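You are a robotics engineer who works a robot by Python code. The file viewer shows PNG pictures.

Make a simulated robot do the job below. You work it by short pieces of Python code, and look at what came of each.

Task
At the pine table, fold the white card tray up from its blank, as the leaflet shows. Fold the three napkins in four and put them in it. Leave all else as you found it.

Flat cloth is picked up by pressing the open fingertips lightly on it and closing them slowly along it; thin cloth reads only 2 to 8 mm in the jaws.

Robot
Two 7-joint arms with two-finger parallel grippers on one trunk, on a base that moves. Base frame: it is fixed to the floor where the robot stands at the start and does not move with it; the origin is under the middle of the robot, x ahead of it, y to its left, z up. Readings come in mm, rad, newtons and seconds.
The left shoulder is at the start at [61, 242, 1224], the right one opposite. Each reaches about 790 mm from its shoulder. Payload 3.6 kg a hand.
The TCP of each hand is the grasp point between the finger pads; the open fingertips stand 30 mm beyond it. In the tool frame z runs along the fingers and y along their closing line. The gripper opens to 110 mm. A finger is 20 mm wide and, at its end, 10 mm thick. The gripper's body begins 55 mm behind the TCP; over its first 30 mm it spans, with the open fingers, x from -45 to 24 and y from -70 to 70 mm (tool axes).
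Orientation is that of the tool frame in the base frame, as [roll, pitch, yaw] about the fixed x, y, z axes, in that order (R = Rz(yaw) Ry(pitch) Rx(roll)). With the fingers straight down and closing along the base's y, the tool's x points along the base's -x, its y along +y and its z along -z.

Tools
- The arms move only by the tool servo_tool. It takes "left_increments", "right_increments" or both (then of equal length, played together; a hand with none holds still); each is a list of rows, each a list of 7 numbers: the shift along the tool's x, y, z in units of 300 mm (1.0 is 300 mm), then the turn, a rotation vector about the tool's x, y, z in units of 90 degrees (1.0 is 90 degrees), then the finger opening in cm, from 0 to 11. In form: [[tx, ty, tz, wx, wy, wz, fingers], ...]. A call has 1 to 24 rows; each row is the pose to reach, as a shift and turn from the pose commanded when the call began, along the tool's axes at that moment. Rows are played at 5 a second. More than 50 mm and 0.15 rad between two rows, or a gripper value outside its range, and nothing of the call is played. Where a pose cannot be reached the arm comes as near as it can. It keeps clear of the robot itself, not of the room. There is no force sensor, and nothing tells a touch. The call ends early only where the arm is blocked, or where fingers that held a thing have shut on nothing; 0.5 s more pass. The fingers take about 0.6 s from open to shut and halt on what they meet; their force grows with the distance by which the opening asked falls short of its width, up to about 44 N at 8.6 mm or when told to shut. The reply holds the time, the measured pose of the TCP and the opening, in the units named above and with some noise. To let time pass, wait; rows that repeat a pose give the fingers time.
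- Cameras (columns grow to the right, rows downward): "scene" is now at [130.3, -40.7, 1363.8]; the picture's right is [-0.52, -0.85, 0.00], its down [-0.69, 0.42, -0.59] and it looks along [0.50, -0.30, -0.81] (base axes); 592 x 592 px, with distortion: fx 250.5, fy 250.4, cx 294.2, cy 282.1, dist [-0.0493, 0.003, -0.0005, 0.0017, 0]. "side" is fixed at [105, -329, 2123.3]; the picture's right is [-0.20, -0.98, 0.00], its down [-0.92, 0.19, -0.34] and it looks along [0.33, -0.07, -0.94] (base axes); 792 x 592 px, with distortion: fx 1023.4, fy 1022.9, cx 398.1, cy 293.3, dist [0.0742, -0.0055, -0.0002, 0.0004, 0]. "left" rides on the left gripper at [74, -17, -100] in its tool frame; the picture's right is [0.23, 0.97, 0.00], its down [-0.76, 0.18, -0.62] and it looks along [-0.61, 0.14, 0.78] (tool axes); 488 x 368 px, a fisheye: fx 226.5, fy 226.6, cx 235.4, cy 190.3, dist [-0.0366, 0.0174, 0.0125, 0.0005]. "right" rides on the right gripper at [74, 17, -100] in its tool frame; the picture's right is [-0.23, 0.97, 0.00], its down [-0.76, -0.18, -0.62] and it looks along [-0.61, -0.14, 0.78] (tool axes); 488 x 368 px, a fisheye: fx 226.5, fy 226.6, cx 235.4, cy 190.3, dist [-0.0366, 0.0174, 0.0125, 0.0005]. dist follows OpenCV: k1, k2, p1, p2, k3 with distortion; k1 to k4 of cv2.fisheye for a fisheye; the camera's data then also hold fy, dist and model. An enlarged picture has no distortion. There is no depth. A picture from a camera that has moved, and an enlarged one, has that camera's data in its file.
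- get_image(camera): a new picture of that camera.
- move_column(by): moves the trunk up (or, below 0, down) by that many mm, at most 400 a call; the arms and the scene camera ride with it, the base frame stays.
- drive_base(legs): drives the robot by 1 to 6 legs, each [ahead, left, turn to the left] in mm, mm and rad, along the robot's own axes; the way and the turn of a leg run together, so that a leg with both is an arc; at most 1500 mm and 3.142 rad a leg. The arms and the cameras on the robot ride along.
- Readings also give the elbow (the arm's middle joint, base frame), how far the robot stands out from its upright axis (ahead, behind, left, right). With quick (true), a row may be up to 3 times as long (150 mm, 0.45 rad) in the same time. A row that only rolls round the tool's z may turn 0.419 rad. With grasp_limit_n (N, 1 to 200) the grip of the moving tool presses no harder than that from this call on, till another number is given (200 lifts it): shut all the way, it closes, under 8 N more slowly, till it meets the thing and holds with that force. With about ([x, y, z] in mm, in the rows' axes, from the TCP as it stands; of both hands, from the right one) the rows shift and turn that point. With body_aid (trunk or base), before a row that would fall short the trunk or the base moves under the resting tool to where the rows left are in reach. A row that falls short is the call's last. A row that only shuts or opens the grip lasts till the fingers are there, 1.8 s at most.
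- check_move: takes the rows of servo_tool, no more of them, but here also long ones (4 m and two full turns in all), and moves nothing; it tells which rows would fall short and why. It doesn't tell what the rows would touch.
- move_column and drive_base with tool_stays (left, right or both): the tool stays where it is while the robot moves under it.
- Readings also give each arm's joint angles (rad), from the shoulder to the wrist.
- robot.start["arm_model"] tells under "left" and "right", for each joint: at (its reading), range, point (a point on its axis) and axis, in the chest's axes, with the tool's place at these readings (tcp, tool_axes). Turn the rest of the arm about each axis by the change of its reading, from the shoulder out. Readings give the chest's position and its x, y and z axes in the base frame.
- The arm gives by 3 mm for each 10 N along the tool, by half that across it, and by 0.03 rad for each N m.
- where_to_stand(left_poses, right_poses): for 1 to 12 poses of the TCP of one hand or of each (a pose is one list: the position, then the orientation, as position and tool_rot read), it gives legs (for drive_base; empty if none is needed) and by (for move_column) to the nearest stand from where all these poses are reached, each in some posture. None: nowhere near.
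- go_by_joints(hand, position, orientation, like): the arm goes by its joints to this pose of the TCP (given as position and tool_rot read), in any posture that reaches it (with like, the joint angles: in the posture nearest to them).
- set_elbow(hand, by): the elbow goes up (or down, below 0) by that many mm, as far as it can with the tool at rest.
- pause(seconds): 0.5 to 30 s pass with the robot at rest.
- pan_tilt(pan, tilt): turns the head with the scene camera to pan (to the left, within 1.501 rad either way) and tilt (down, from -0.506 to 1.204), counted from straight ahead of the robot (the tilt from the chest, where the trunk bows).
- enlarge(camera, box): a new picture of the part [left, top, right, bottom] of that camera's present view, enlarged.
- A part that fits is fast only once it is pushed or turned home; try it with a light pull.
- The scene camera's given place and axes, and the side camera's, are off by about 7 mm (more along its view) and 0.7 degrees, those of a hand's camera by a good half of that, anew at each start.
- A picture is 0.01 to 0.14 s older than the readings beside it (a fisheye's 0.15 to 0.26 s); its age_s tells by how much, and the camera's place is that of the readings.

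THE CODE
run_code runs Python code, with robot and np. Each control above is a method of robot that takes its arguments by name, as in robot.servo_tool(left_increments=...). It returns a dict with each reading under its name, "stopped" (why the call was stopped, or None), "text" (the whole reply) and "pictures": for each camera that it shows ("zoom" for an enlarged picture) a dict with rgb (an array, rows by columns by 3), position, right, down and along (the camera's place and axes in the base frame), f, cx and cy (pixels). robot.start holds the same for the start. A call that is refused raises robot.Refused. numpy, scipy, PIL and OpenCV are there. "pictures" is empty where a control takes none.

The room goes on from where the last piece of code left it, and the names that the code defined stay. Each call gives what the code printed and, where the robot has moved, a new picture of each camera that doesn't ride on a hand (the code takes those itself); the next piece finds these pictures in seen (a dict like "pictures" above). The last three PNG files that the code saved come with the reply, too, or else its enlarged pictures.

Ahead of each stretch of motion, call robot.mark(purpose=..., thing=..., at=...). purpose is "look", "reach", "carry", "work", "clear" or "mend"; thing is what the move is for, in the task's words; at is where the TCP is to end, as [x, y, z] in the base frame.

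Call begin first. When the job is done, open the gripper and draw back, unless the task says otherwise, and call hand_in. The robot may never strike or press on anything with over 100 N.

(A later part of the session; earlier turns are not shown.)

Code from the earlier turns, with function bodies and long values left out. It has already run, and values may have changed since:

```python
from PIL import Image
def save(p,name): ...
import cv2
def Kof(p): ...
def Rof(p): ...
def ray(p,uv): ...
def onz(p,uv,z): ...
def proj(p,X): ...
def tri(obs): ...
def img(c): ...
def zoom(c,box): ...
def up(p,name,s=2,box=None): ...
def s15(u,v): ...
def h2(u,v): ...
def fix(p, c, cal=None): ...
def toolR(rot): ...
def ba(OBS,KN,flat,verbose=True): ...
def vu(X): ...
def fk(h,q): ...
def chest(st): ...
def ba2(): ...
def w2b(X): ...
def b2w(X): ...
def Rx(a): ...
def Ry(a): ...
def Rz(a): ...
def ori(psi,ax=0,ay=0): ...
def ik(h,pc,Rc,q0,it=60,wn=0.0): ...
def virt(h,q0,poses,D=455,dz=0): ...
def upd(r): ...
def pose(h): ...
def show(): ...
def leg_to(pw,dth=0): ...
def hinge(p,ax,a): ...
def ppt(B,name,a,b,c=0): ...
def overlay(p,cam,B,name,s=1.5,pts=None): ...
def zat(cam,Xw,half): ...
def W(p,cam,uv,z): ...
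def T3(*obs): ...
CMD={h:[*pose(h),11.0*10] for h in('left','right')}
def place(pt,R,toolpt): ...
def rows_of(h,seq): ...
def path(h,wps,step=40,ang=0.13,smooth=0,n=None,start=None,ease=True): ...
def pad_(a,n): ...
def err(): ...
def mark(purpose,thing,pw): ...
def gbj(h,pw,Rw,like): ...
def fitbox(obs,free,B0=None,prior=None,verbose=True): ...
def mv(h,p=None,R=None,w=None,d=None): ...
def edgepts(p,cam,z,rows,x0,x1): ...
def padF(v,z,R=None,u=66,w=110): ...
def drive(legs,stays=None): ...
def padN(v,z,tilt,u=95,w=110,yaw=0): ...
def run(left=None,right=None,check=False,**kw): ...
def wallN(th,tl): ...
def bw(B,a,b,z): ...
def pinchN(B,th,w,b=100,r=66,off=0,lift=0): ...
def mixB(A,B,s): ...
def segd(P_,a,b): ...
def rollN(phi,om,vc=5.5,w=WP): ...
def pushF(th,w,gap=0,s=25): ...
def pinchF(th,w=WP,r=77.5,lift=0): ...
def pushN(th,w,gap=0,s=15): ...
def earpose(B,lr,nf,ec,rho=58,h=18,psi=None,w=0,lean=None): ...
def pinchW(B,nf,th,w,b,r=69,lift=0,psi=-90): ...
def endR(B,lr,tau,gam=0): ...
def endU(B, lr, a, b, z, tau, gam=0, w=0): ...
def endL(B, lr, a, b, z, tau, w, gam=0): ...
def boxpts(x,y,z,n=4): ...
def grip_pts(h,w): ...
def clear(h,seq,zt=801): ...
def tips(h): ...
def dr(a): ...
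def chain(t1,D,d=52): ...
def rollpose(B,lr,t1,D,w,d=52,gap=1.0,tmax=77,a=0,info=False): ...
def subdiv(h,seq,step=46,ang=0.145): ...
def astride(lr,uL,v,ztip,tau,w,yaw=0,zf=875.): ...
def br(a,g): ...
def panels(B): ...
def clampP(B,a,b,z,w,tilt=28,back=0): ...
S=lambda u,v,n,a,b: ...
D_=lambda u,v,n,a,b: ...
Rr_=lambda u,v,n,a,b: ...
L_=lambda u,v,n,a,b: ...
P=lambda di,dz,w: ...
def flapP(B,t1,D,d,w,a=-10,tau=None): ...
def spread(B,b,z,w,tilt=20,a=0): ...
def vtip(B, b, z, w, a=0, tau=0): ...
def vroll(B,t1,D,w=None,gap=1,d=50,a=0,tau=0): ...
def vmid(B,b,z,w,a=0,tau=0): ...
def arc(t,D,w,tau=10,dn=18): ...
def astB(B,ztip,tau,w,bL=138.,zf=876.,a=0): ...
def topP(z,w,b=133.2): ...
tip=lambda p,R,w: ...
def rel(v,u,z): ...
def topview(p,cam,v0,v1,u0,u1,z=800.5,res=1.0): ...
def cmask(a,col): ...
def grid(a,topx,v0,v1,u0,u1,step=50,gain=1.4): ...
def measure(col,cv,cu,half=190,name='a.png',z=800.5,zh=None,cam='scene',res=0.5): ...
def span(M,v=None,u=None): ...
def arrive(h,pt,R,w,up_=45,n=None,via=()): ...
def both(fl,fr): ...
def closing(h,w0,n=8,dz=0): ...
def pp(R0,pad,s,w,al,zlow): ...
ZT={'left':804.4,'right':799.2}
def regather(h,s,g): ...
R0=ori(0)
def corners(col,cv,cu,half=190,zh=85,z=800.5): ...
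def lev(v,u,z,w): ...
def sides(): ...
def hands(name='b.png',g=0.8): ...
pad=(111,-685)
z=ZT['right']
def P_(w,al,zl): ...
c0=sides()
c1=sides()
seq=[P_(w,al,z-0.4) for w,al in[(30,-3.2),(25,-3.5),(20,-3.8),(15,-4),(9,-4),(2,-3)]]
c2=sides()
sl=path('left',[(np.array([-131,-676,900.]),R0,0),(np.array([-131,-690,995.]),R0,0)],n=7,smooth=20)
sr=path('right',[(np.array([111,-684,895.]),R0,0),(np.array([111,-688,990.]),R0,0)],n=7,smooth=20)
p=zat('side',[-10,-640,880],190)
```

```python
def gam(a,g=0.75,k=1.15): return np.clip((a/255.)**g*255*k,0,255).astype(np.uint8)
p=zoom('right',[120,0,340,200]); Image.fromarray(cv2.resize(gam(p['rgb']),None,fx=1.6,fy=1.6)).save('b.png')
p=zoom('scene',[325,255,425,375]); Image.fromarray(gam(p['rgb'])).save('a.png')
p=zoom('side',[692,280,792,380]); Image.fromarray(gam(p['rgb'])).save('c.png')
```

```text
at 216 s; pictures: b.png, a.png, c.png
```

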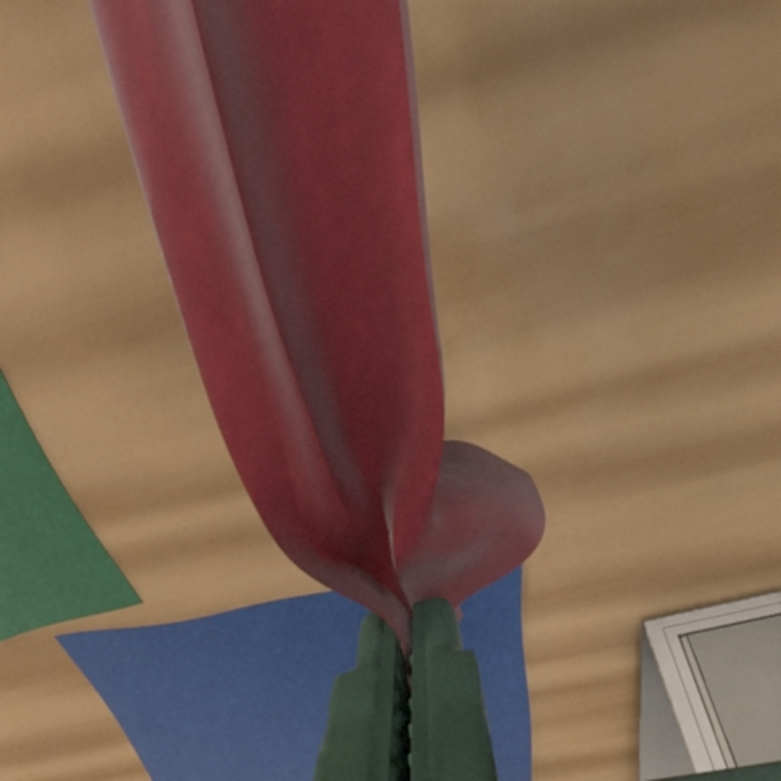

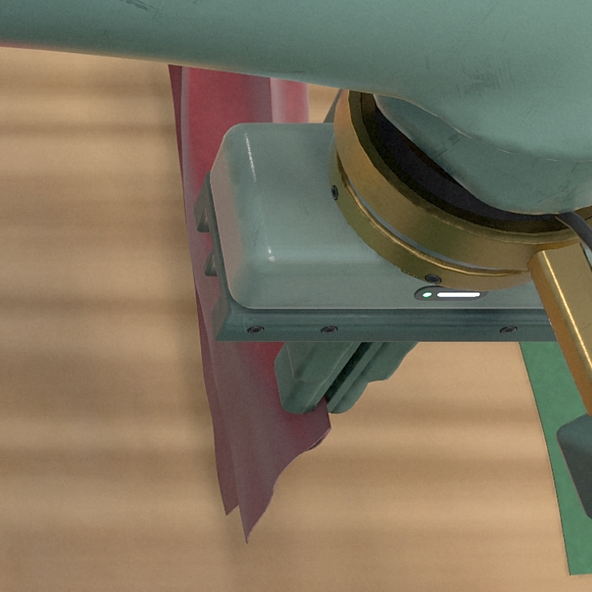

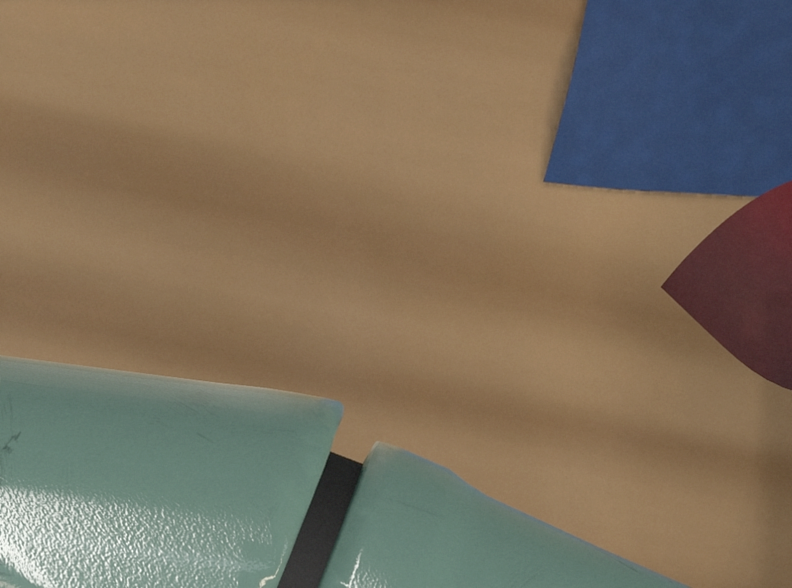

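```python
ps=img('side')
for z_ in(810,830,850,870,890,910): print(z_,W(p,'side',[661,287],z_).round(1))
p2=zoom('scene',[325,255,425,375]); print(p2['rgb'].shape)
for uv in([226,515],[247,541],[330,428]):
    print(uv,[W(p2,'scene',uv,z_).round(0).tolist() for z_ in(815,835,855,960)])
p3=zoom('scene',[320,170,440,290]); Image.fromarray(gam(p3['rgb'])).save('a.png')
p4=zoom('right',[200,80,320,200]); Image.fromarray(cv2.resize(gam(p4['rgb'],0.6),None,fx=1.6,fy=1.6)).save('b.png')
```

```text
810 [[ 127.6 -663.2  810. ]]
830 [[ 119.5 -657.1  830. ]]
850 [[ 111.5 -651.   850. ]]
870 [[ 103.5 -644.9  870. ]]
890 [[  95.4 -638.9  890. ]]
910 [[  87.4 -632.8  910. ]]
(592, 592, 3)
[226, 515] [[[-129.0, -689.0, 815.0]], [[-136.0, -684.0, 835.0]], [[-142.0, -679.0, 855.0]], [[-175.0, -651.0, 960.0]]]
[247, 541] [[[-141.0, -697.0, 815.0]], [[-147.0, -691.0, 835.0]], [[-153.0, -686.0, 855.0]], [[-183.0, -657.0, 960.0]]]
[330, 428] [[[-88.0, -745.0, 815.0]], [[-96.0, -737.0, 835.0]], [[-104.0, -730.0, 855.0]], [[-144.0, -692.0, 960.0]]]
at 216 s; pictures: a.png, b.png
```

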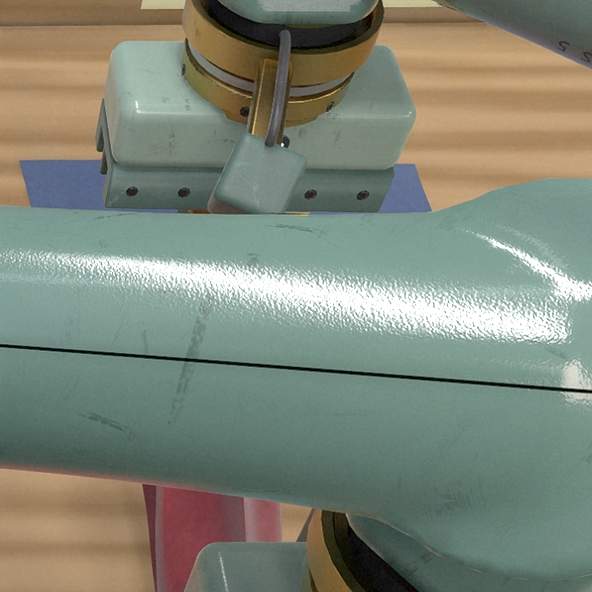

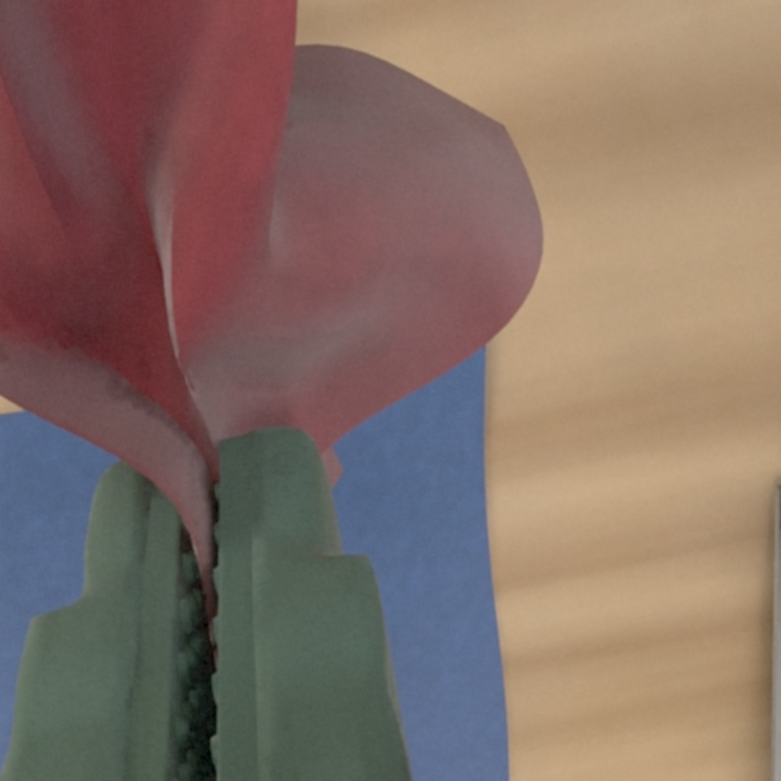

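```python
mark('work','red napkin: lay the doubled cloth down flat',[-10,-565,836])
def laywp(h,v,pts): return [(np.array([v,u,ZT[h]+30+hh]),R0,0) for u,hh in pts]
pts=[(-712,156),(-710,146),(-578,12),(-564,5)]
sl=path('left',laywp('left',-131,pts),n=12,smooth=8); sr=path('right',laywp('right',112,pts),n=12,smooth=8)
for s in sl: print(s[0].round(0),end=' ')
run(left=sl,right=sr)
M=measure('red',-10,-640,half=190,name='a.png'); hands()
p=zat('side',[-10,-600,805],190); Image.fromarray(gam(p['rgb'])).save('c.png')
```

```text
[-131. -707.  991.] [-131. -707.  979.] [-131. -695.  965.] [-131. -680.  950.] [-131. -665.  935.] [-131. -650.  919.] [-131. -635.  904.] [-131. -620.  889.] [-131. -605.  874.] [-131. -592.  861.] [-131. -579.  848.] [-131. -564.  839.] left [-130.7 -563.9  839.8] err [0.3 0.1 0.4] [-0.21 -0.11  0.22] w 2.0 q [ 1.08  0.18 -1.63  1.86  1.57 -1.93  2.32]
right [ 112.2 -564.1  834.7] err [ 0.2 -0.1  0.5] [ 0.09 -0.11 -0.07] w 2.3 q [ 1.23 -0.   -1.4   0.84  1.62 -1.66  1.35]
red area 18576 centre [  10.  -639.8] {'NL': [-146.0, -596.5], 'NR': [-131.5, -703.0], 'FL': [143.5, -586.5], 'FR': [155.0, -650.0]}
at 219 s; pictures: scene, side, a.png, b.png, c.png
```

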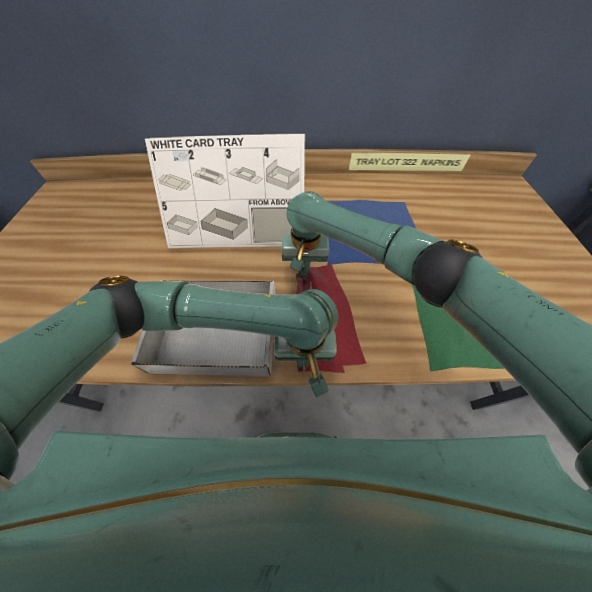

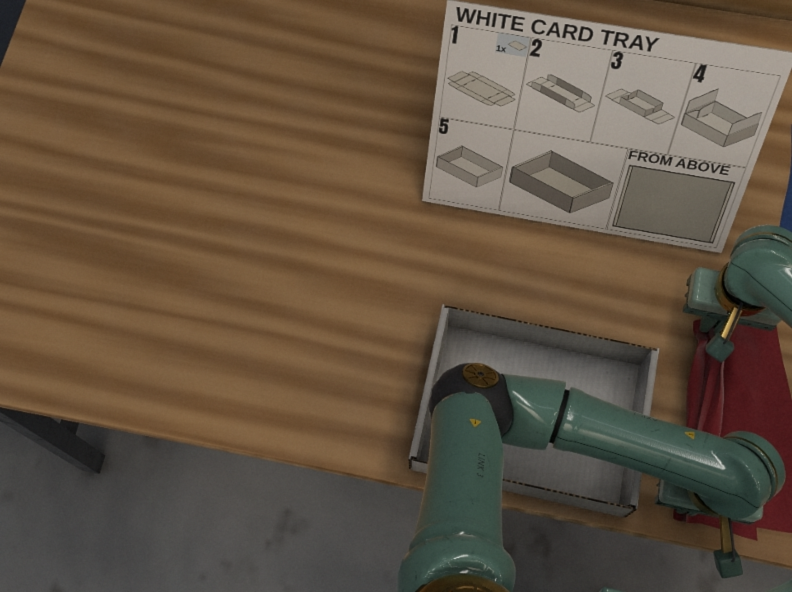

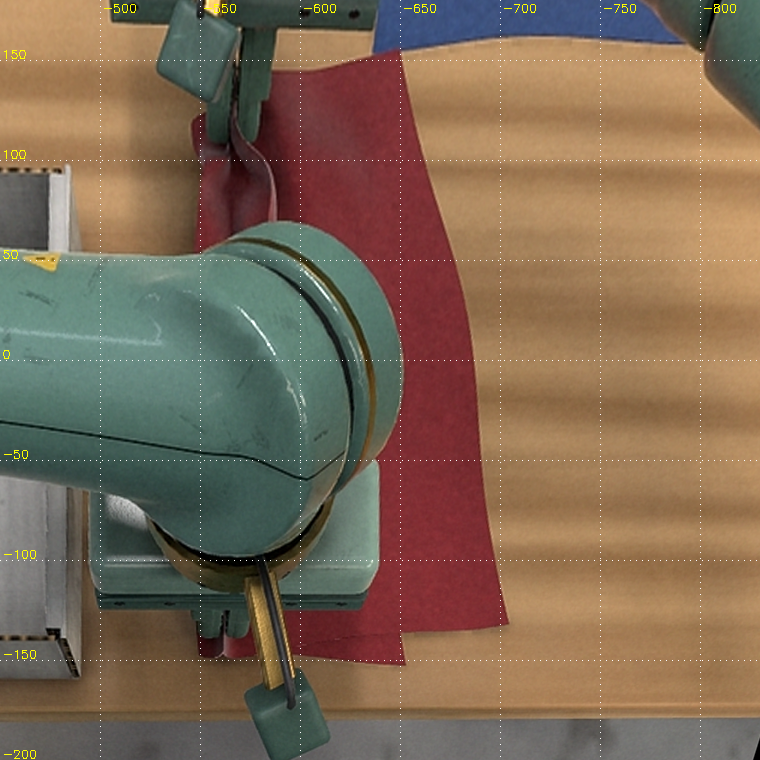

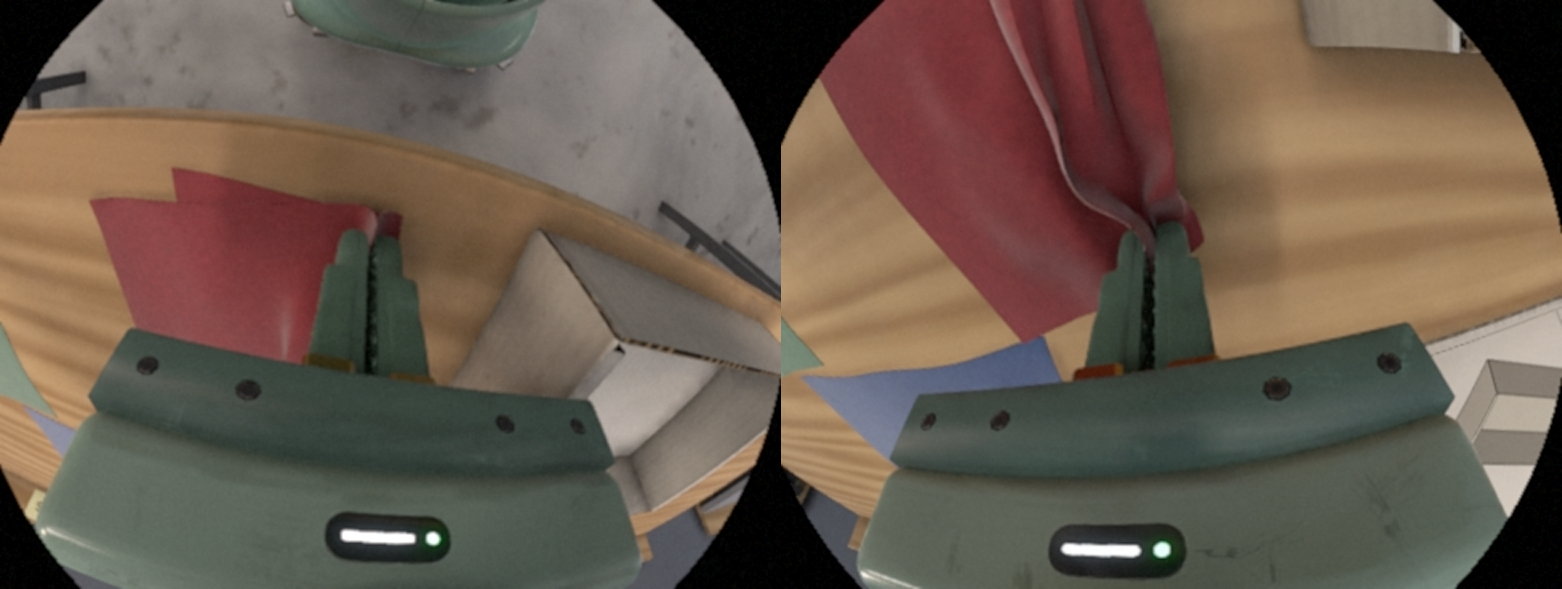

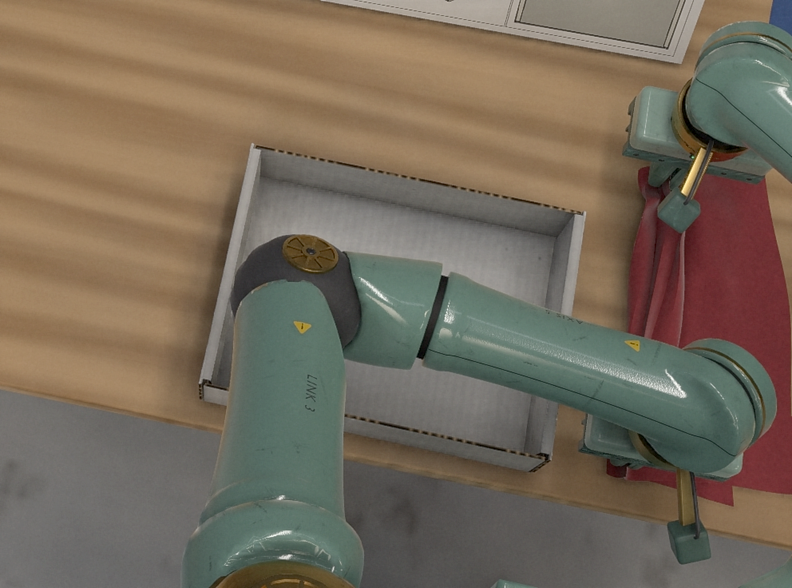

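```python
mark('mend','red napkin: let go and reach for the two corners of the top layer',[10,-655,860])
Rp=ori(10)
print(Rp[:,1].round(3))
sl=path('left',[mv('left',d=[0,0,4],w=16),(np.array([-128,-575,880.]),R0,24),(np.array([-112,-660,880.]),Rp,34),(np.array([-110,-674,858.]),Rp,34)],n=7,smooth=15)
sr=path('right',[mv('right',d=[0,0,4],w=16),(np.array([114,-566,880.]),R0,24),(np.array([128,-615,880.]),Rp,34),(np.array([130,-626,855.]),Rp,34)],n=7,smooth=15)
sl=[mv('left',w=14,d=[0,0,1])]+sl; sr=[mv('right',w=14,d=[0,0,1])]+sr
sl=[(p,R,max(w,14)) for p,R,w in sl]; sr=[(p,R,max(w,14)) for p,R,w in sr]
run(left=sl,right=sr)
M=measure('red',-10,-640,half=190,name='a.png'); hands()
p=zat('side',[-10,-600,805],190); Image.fromarray(gam(p['rgb'])).save('c.png')
```

```text
[-0.174  0.985  0.   ]
left [-109.8 -673.7  858.6] err [0.2 0.3 0.6] [0.01 0.12 0.13] w 35.0 q [ 1.12 -0.17 -1.58  1.44  1.63 -1.93  2.42]
right [ 130.4 -625.5  855. ] err [0.4 0.5 0. ] [ 0.17  0.2  -0.27] w 32.3 q [ 1.24  0.15 -1.34  0.94  1.66 -1.73  1.13]
red area 14120 centre [ -85.6 -602.7] {'NL': [-142.5, -548.5], 'NR': [-130.0, -702.0], 'FL': [-15.0, -542.0], 'FR': [-19.0, -641.5]}
at 221 s; pictures: scene, side, a.png, b.png, c.png
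```

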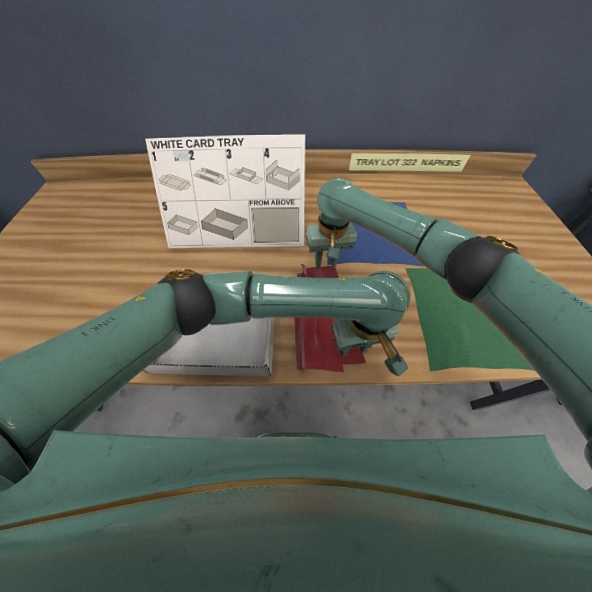

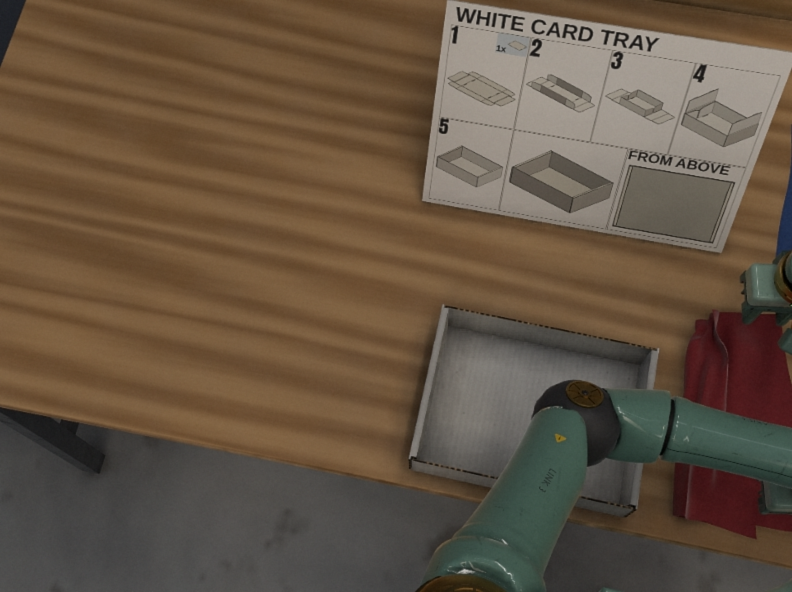

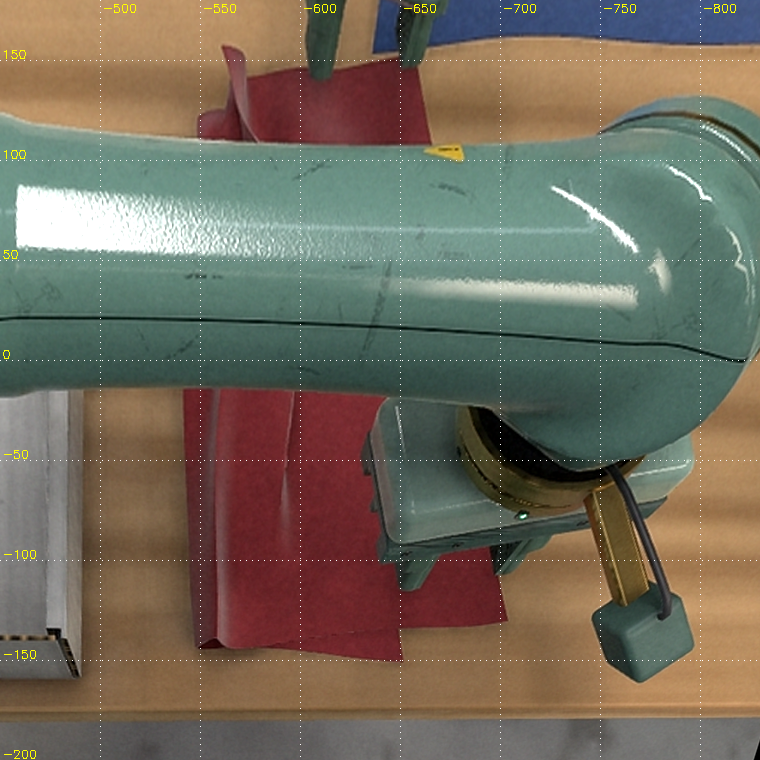

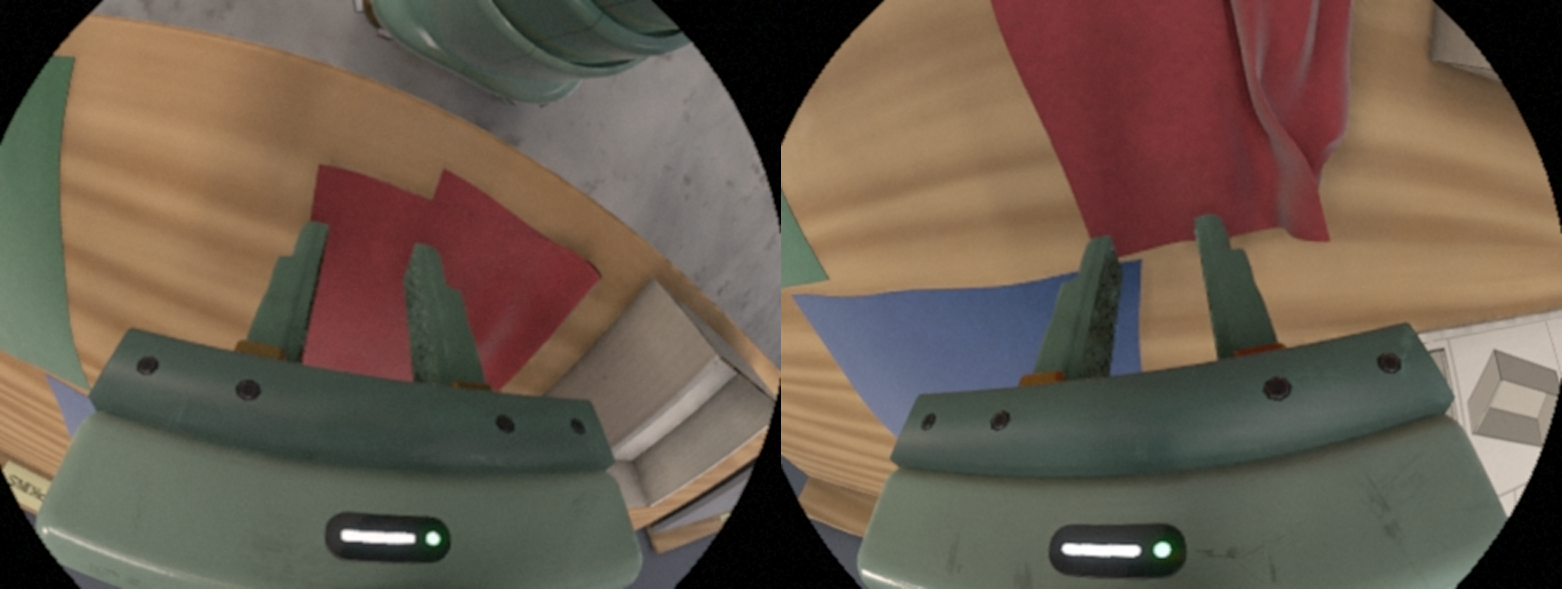

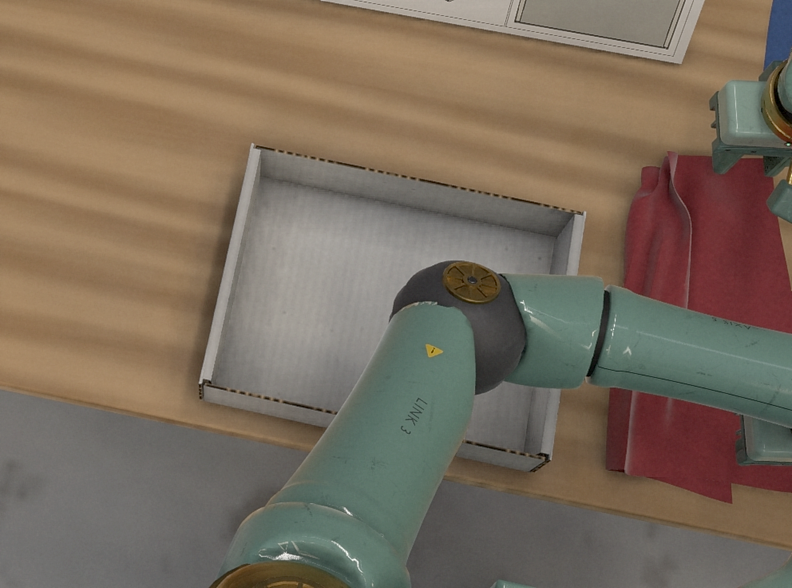

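```python
mark('mend','red napkin: pinch the two corners of the top layer',[5,-645,831])
PL=(-117,-663.7); PR=(124.4,-620.9); RL=ori(8); RR=ori(10)
def cl(h,w,dz): return pp(RL if h=='left' else RR,PL if h=='left' else PR,+1,w,0,ZT[h]+dz)
S={h:[cl(h,30,10),cl(h,30,2.5),cl(h,30,-0.35)] for h in('left','right')}
run(left=S['left'],right=S['right'],grasp_limit_n=6)
def edges():
    p=zat('scene',[10,-660,800.5],85); a,toW,topx=topview(p,'scene',-180,200,-800,-500,800.5,0.5); return a,toW,topx
def dump(name='a.png'):
    A=[]
    for c in([-120,-680],[135,-640]):
        p=zat('scene',c+[800.5],28); a,toW,topx=topview(p,'scene',c[0]-45,c[0]+45,c[1]-45,c[1]+45,800.5,0.2); A.append(gam(a))
    return np.hstack(A)
d0=dump()
S={h:[cl(h,26,-0.35),cl(h,22,-0.35)] for h in('left','right')}
run(left=S['left'],right=S['right'])
d1=dump(); Image.fromarray(np.vstack([d0,d1])).save('a.png'); hands()
```

```text
left [-114.8 -678.6  834.7] err [ 0.1 -0.1  0.7] [-0.05  0.17  0.13] w 30.0 q [ 1.07 -0.19 -1.6   1.38  1.56 -1.88  2.33]
right [ 127.6 -635.3  829.6] err [0.6 0.4 0.8] [-0.2  -0.04 -0.27] w 29.4 q [ 1.2   0.15 -1.35  0.91  1.61 -1.66  1.08]
left [-115.6 -674.4  834.6] err [-0.2  0.2  0.6] [-0.03 -0.06  0.01] w 21.1 q [ 1.07 -0.18 -1.61  1.41  1.56 -1.88  2.35]
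right [ 126.  -631.2  829.7] err [-0.3  0.6  0.9] [-0.07 -0.13 -0.27] w 20.5 q [ 1.2   0.15 -1.35  0.91  1.61 -1.66  1.09]
at 224 s; pictures: scene, side, a.png, b.png
```

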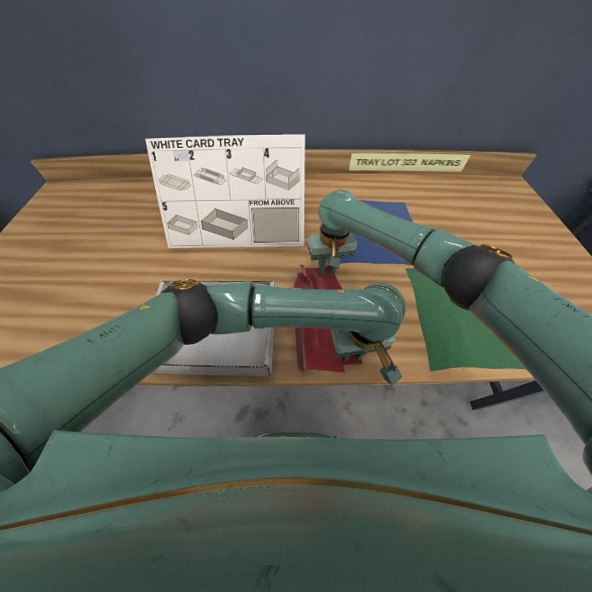

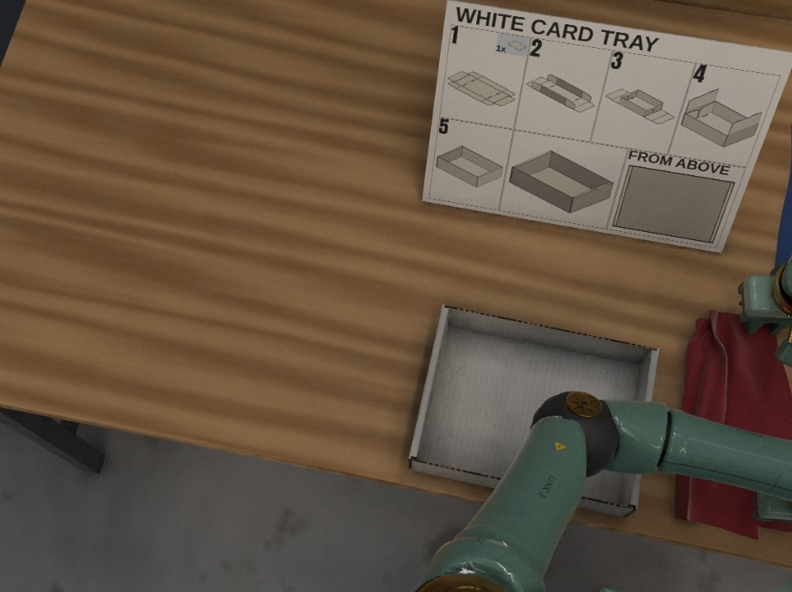

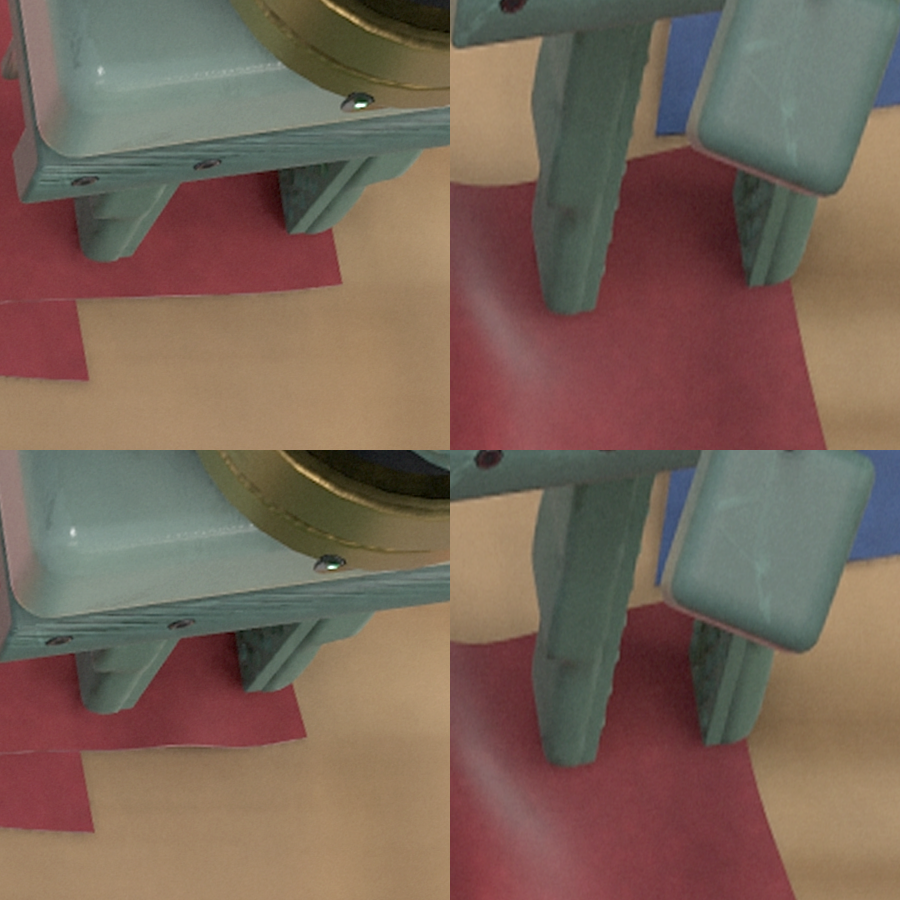

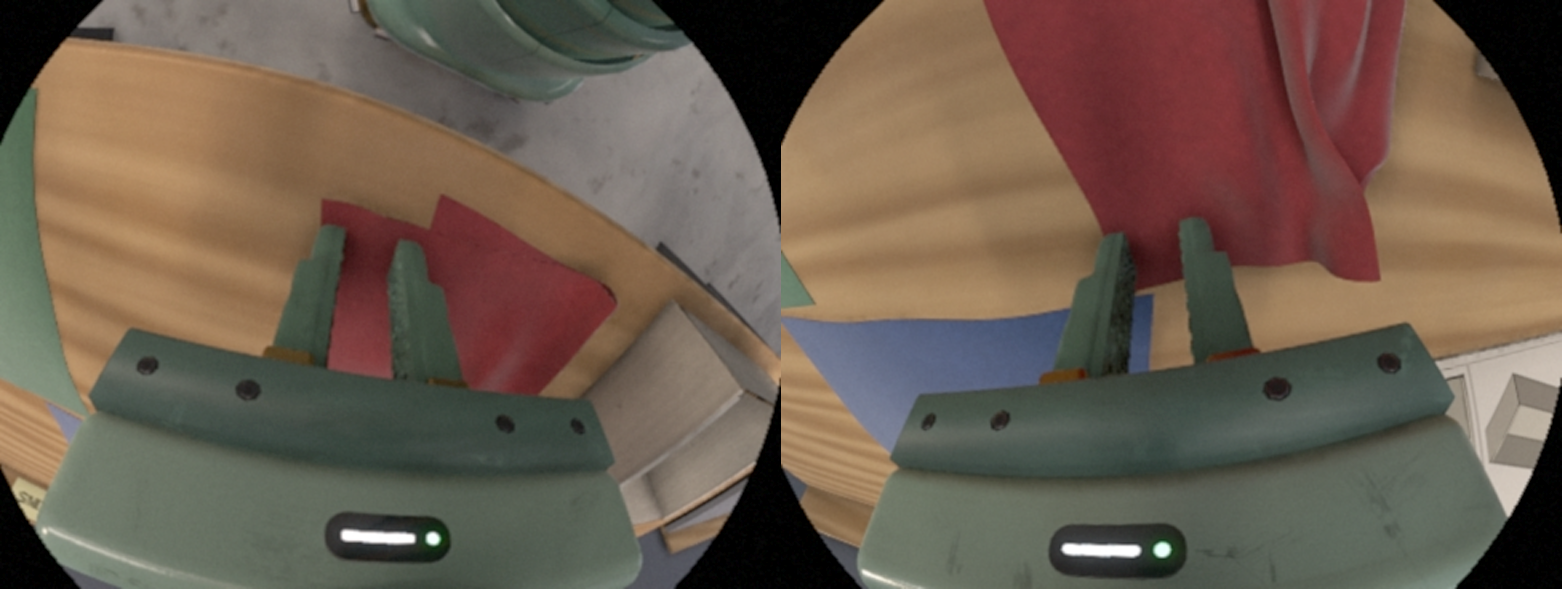

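```python
def cl2(h,w,al,dz): return pp(RL if h=='left' else RR,PL if h=='left' else PR,+1,w,al,ZT[h]+dz)
S={h:[cl2(h,18,-1.0,-0.8),cl2(h,14,-1.2,-0.8),cl2(h,9,-1.2,-0.8),cl2(h,2,-1.2,-0.8)] for h in('left','right')}
for h in S: S[h][-1]=(S[h][-1][0],S[h][-1][1],0)
run(left=S['left'],right=S['right'],grasp_limit_n=30)
d2=dump(); Image.fromarray(np.vstack([d1,d2])).save('a.png'); hands()
```

```text
left [-117.  -664.   834.9] err [-0.1  0.1  1.1] [-0.21 -0.03  0.07] w 1.7 q [ 1.06 -0.12 -1.6   1.48  1.54 -1.86  2.35]
right [ 124.5 -621.6  829.7] err [-0.  -0.3  1.1] [ 0.13  0.02 -0.16] w 0.0 q [ 1.21  0.11 -1.36  0.89  1.6  -1.68  1.11]
at 225 s; pictures: scene, side, a.png, b.png
```

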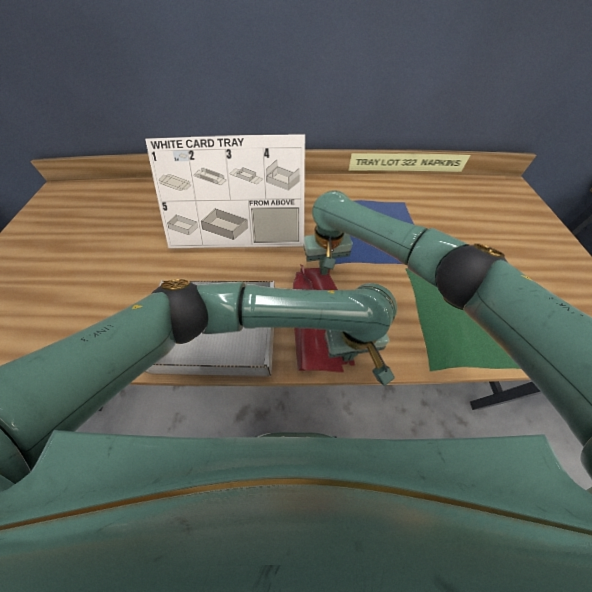

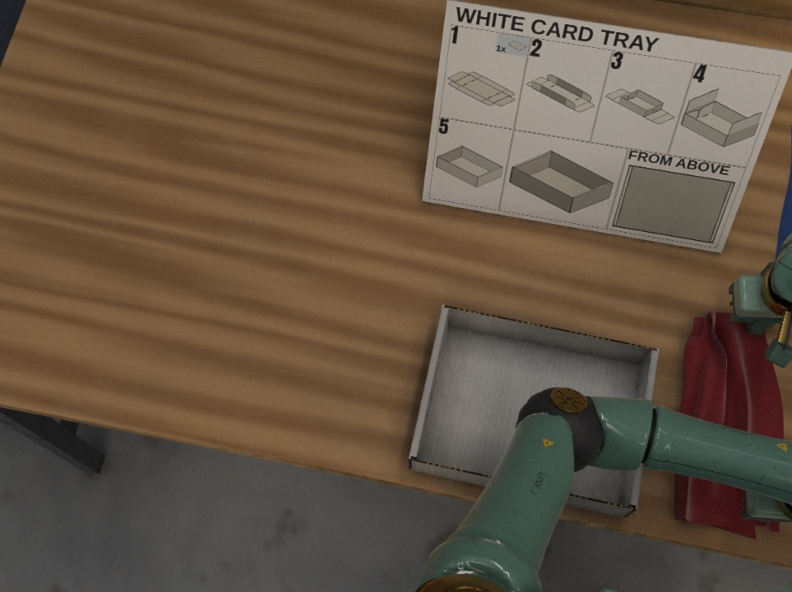

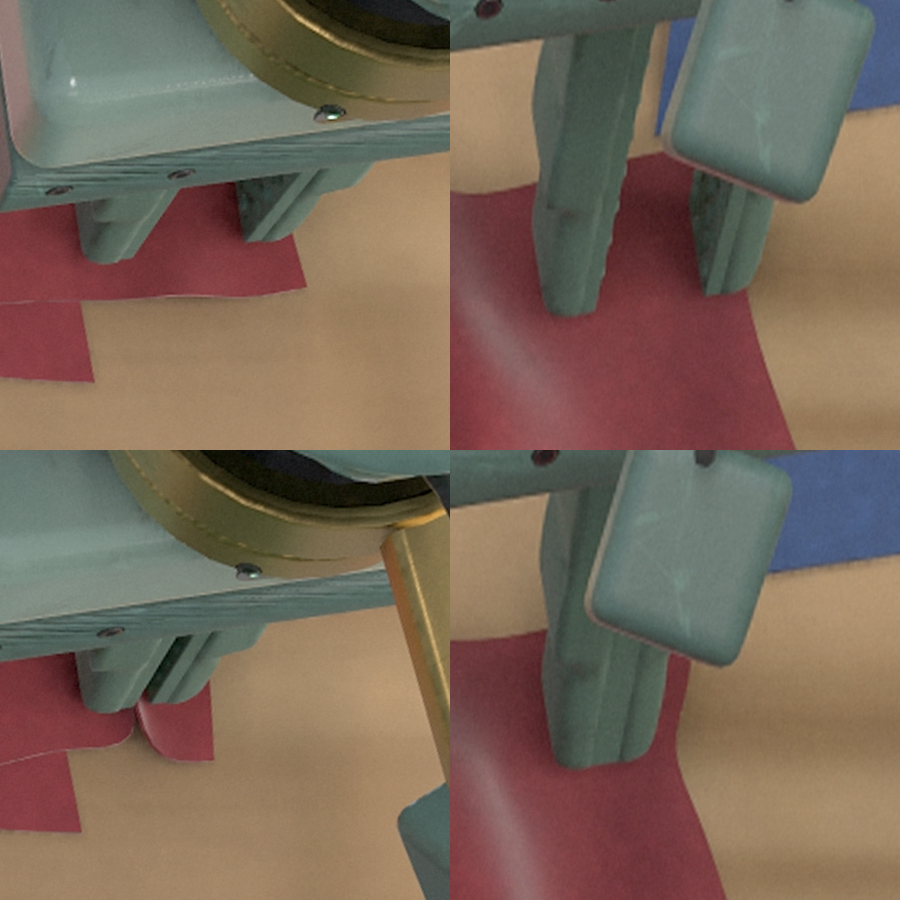

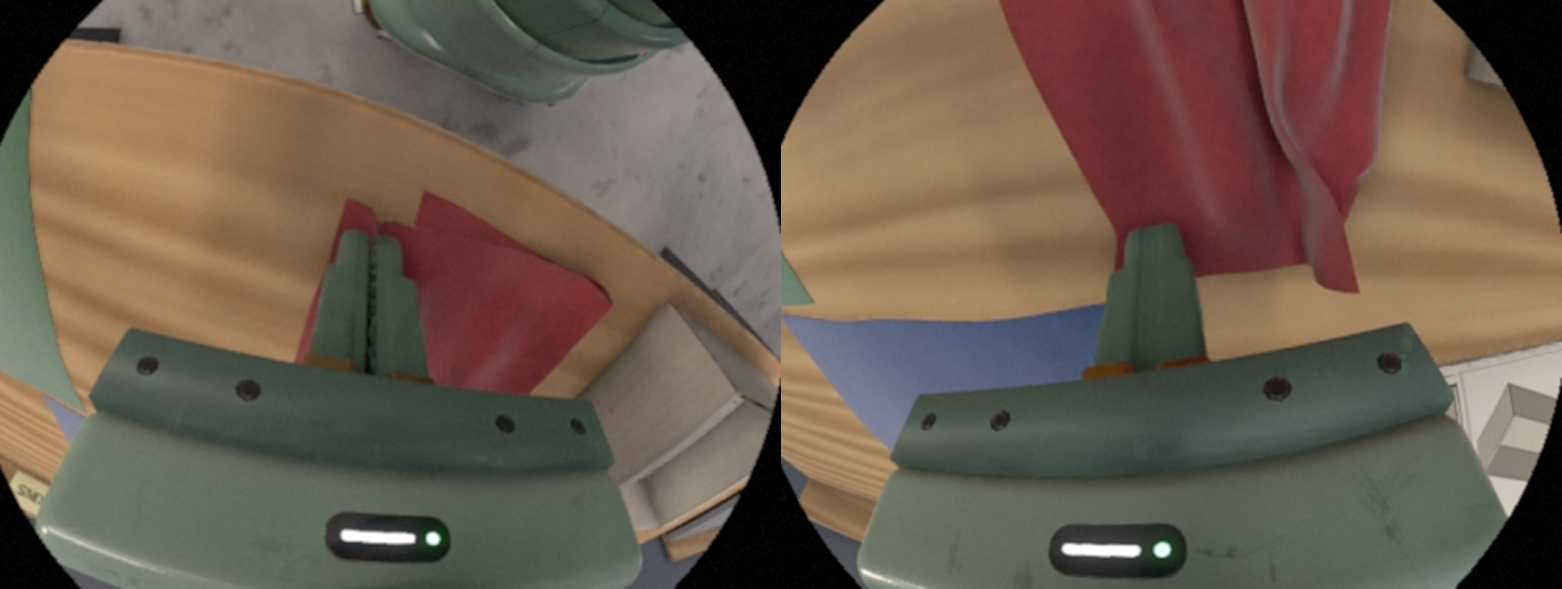

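```python
mark('mend','red napkin: pinch the far corner again, wider',[125,-648,829])
RR=ori(5); PR=(124.4,-622); z=ZT['right']
seq=[pp(RR,PR,+1,w,al,z-0.3) for w,al in[(8,2),(18,2),(28,2),(38,2),(48,1.5)]]+[pp(RR,PR,+1,48,0,z-0.3)]
run(right=seq,grasp_limit_n=6)
def dump1(c,half=60,zh=36,res=0.2):
    p=zat('scene',list(c)+[800.5],zh); a,toW,topx=topview(p,'scene',c[0]-half,c[0]+half,c[1]-half,c[1]+half,800.5,res); return grid(gam(a),topx,c[0]-half,c[0]+half,c[1]-half,c[1]+half)
Image.fromarray(dump1([120,-640])).save('a.png'); hands()
p=zat('side',[100,-600,805],70); Image.fromarray(gam(p['rgb'])).save('c.png')
```

```text
left [-116.9 -663.9  834.9] err [0.  0.2 1.1] [-0.22  0.08  0.07] w 1.7 q [ 1.06 -0.12 -1.6   1.48  1.54 -1.86  2.35]
right [ 126.5 -645.7  830. ] err [0.  0.2 1.1] [-0.01 -0.29 -0.14] w 47.5 q [ 1.2   0.19 -1.34  0.95  1.6  -1.67  1.17]
at 227 s; pictures: scene, side, a.png, b.png, c.png
```

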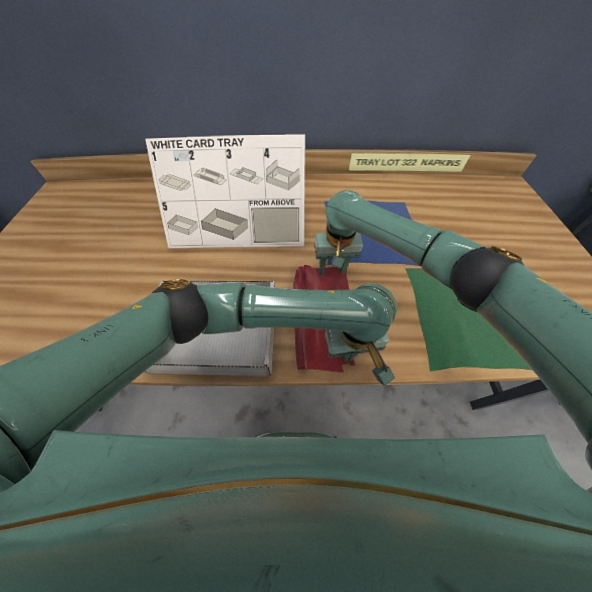

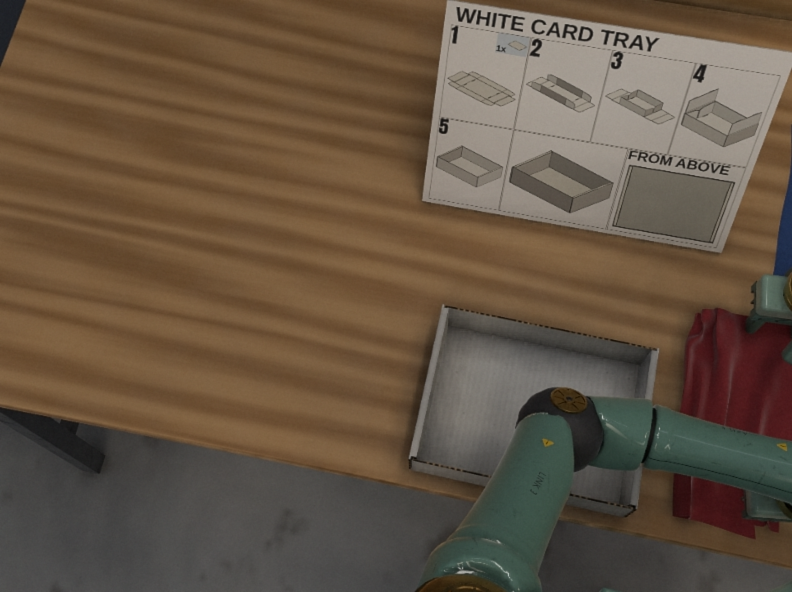

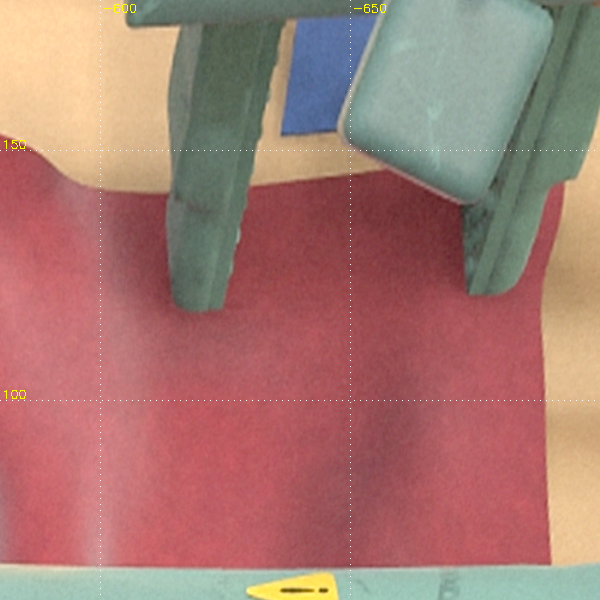

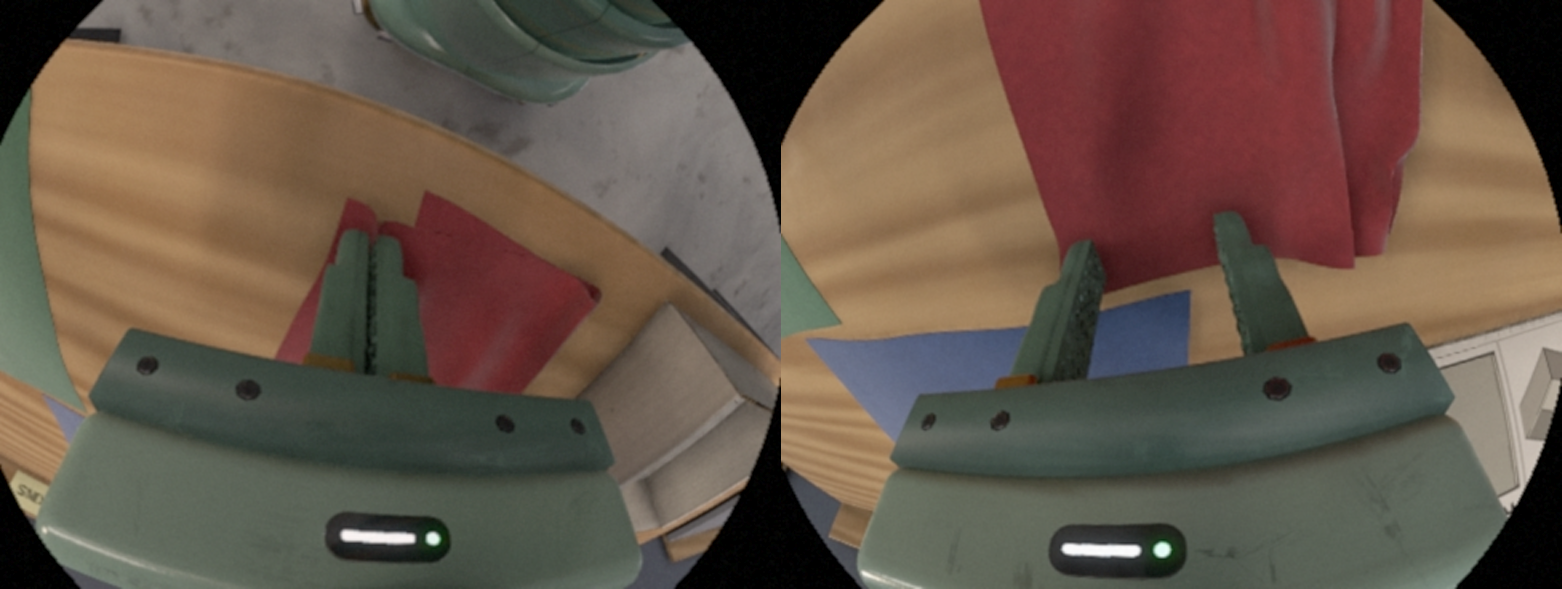

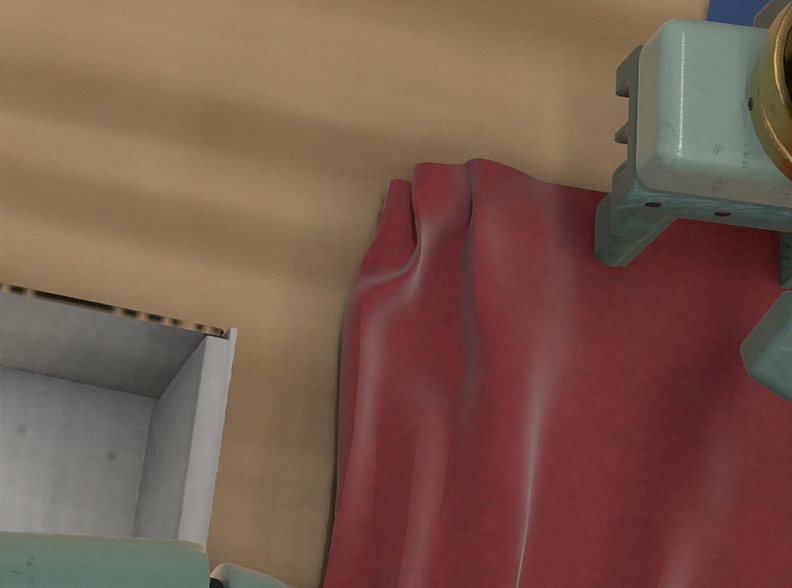

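```python
PO=(CMD['right'][0]+RR@[0,-24,0])[:2]; print(PO)
z=ZT['right']+0.2
d0=dump1([120,-640])
seq=[pp(RR,PO,-1,44,1.2,z-0.3),pp(RR,PO,-1,40,0,z-0.3),pp(RR,PO,-1,36,-1.4,z-0.5),pp(RR,PO,-1,31,-1.4,z-0.5),pp(RR,PO,-1,26,-1.4,z-0.5)]
run(right=seq)
d1=dump1([120,-640]); Image.fromarray(np.hstack([d0,d1])).save('a.png'); hands()
```

```text
[ 128.583 -669.817]
left [-116.9 -663.9  834.9] err [0.  0.2 1.1] [-0.22  0.08  0.07] w 1.7 q [ 1.06 -0.12 -1.6   1.48  1.54 -1.86  2.35]
right [ 127.3 -656.1  829.3] err [-0.1  0.  -0.1] [-0.02  0.11 -0.25] w 26.7 q [ 1.2   0.2  -1.34  0.95  1.61 -1.69  1.17]
at 228 s; pictures: scene, side, a.png, b.png
```

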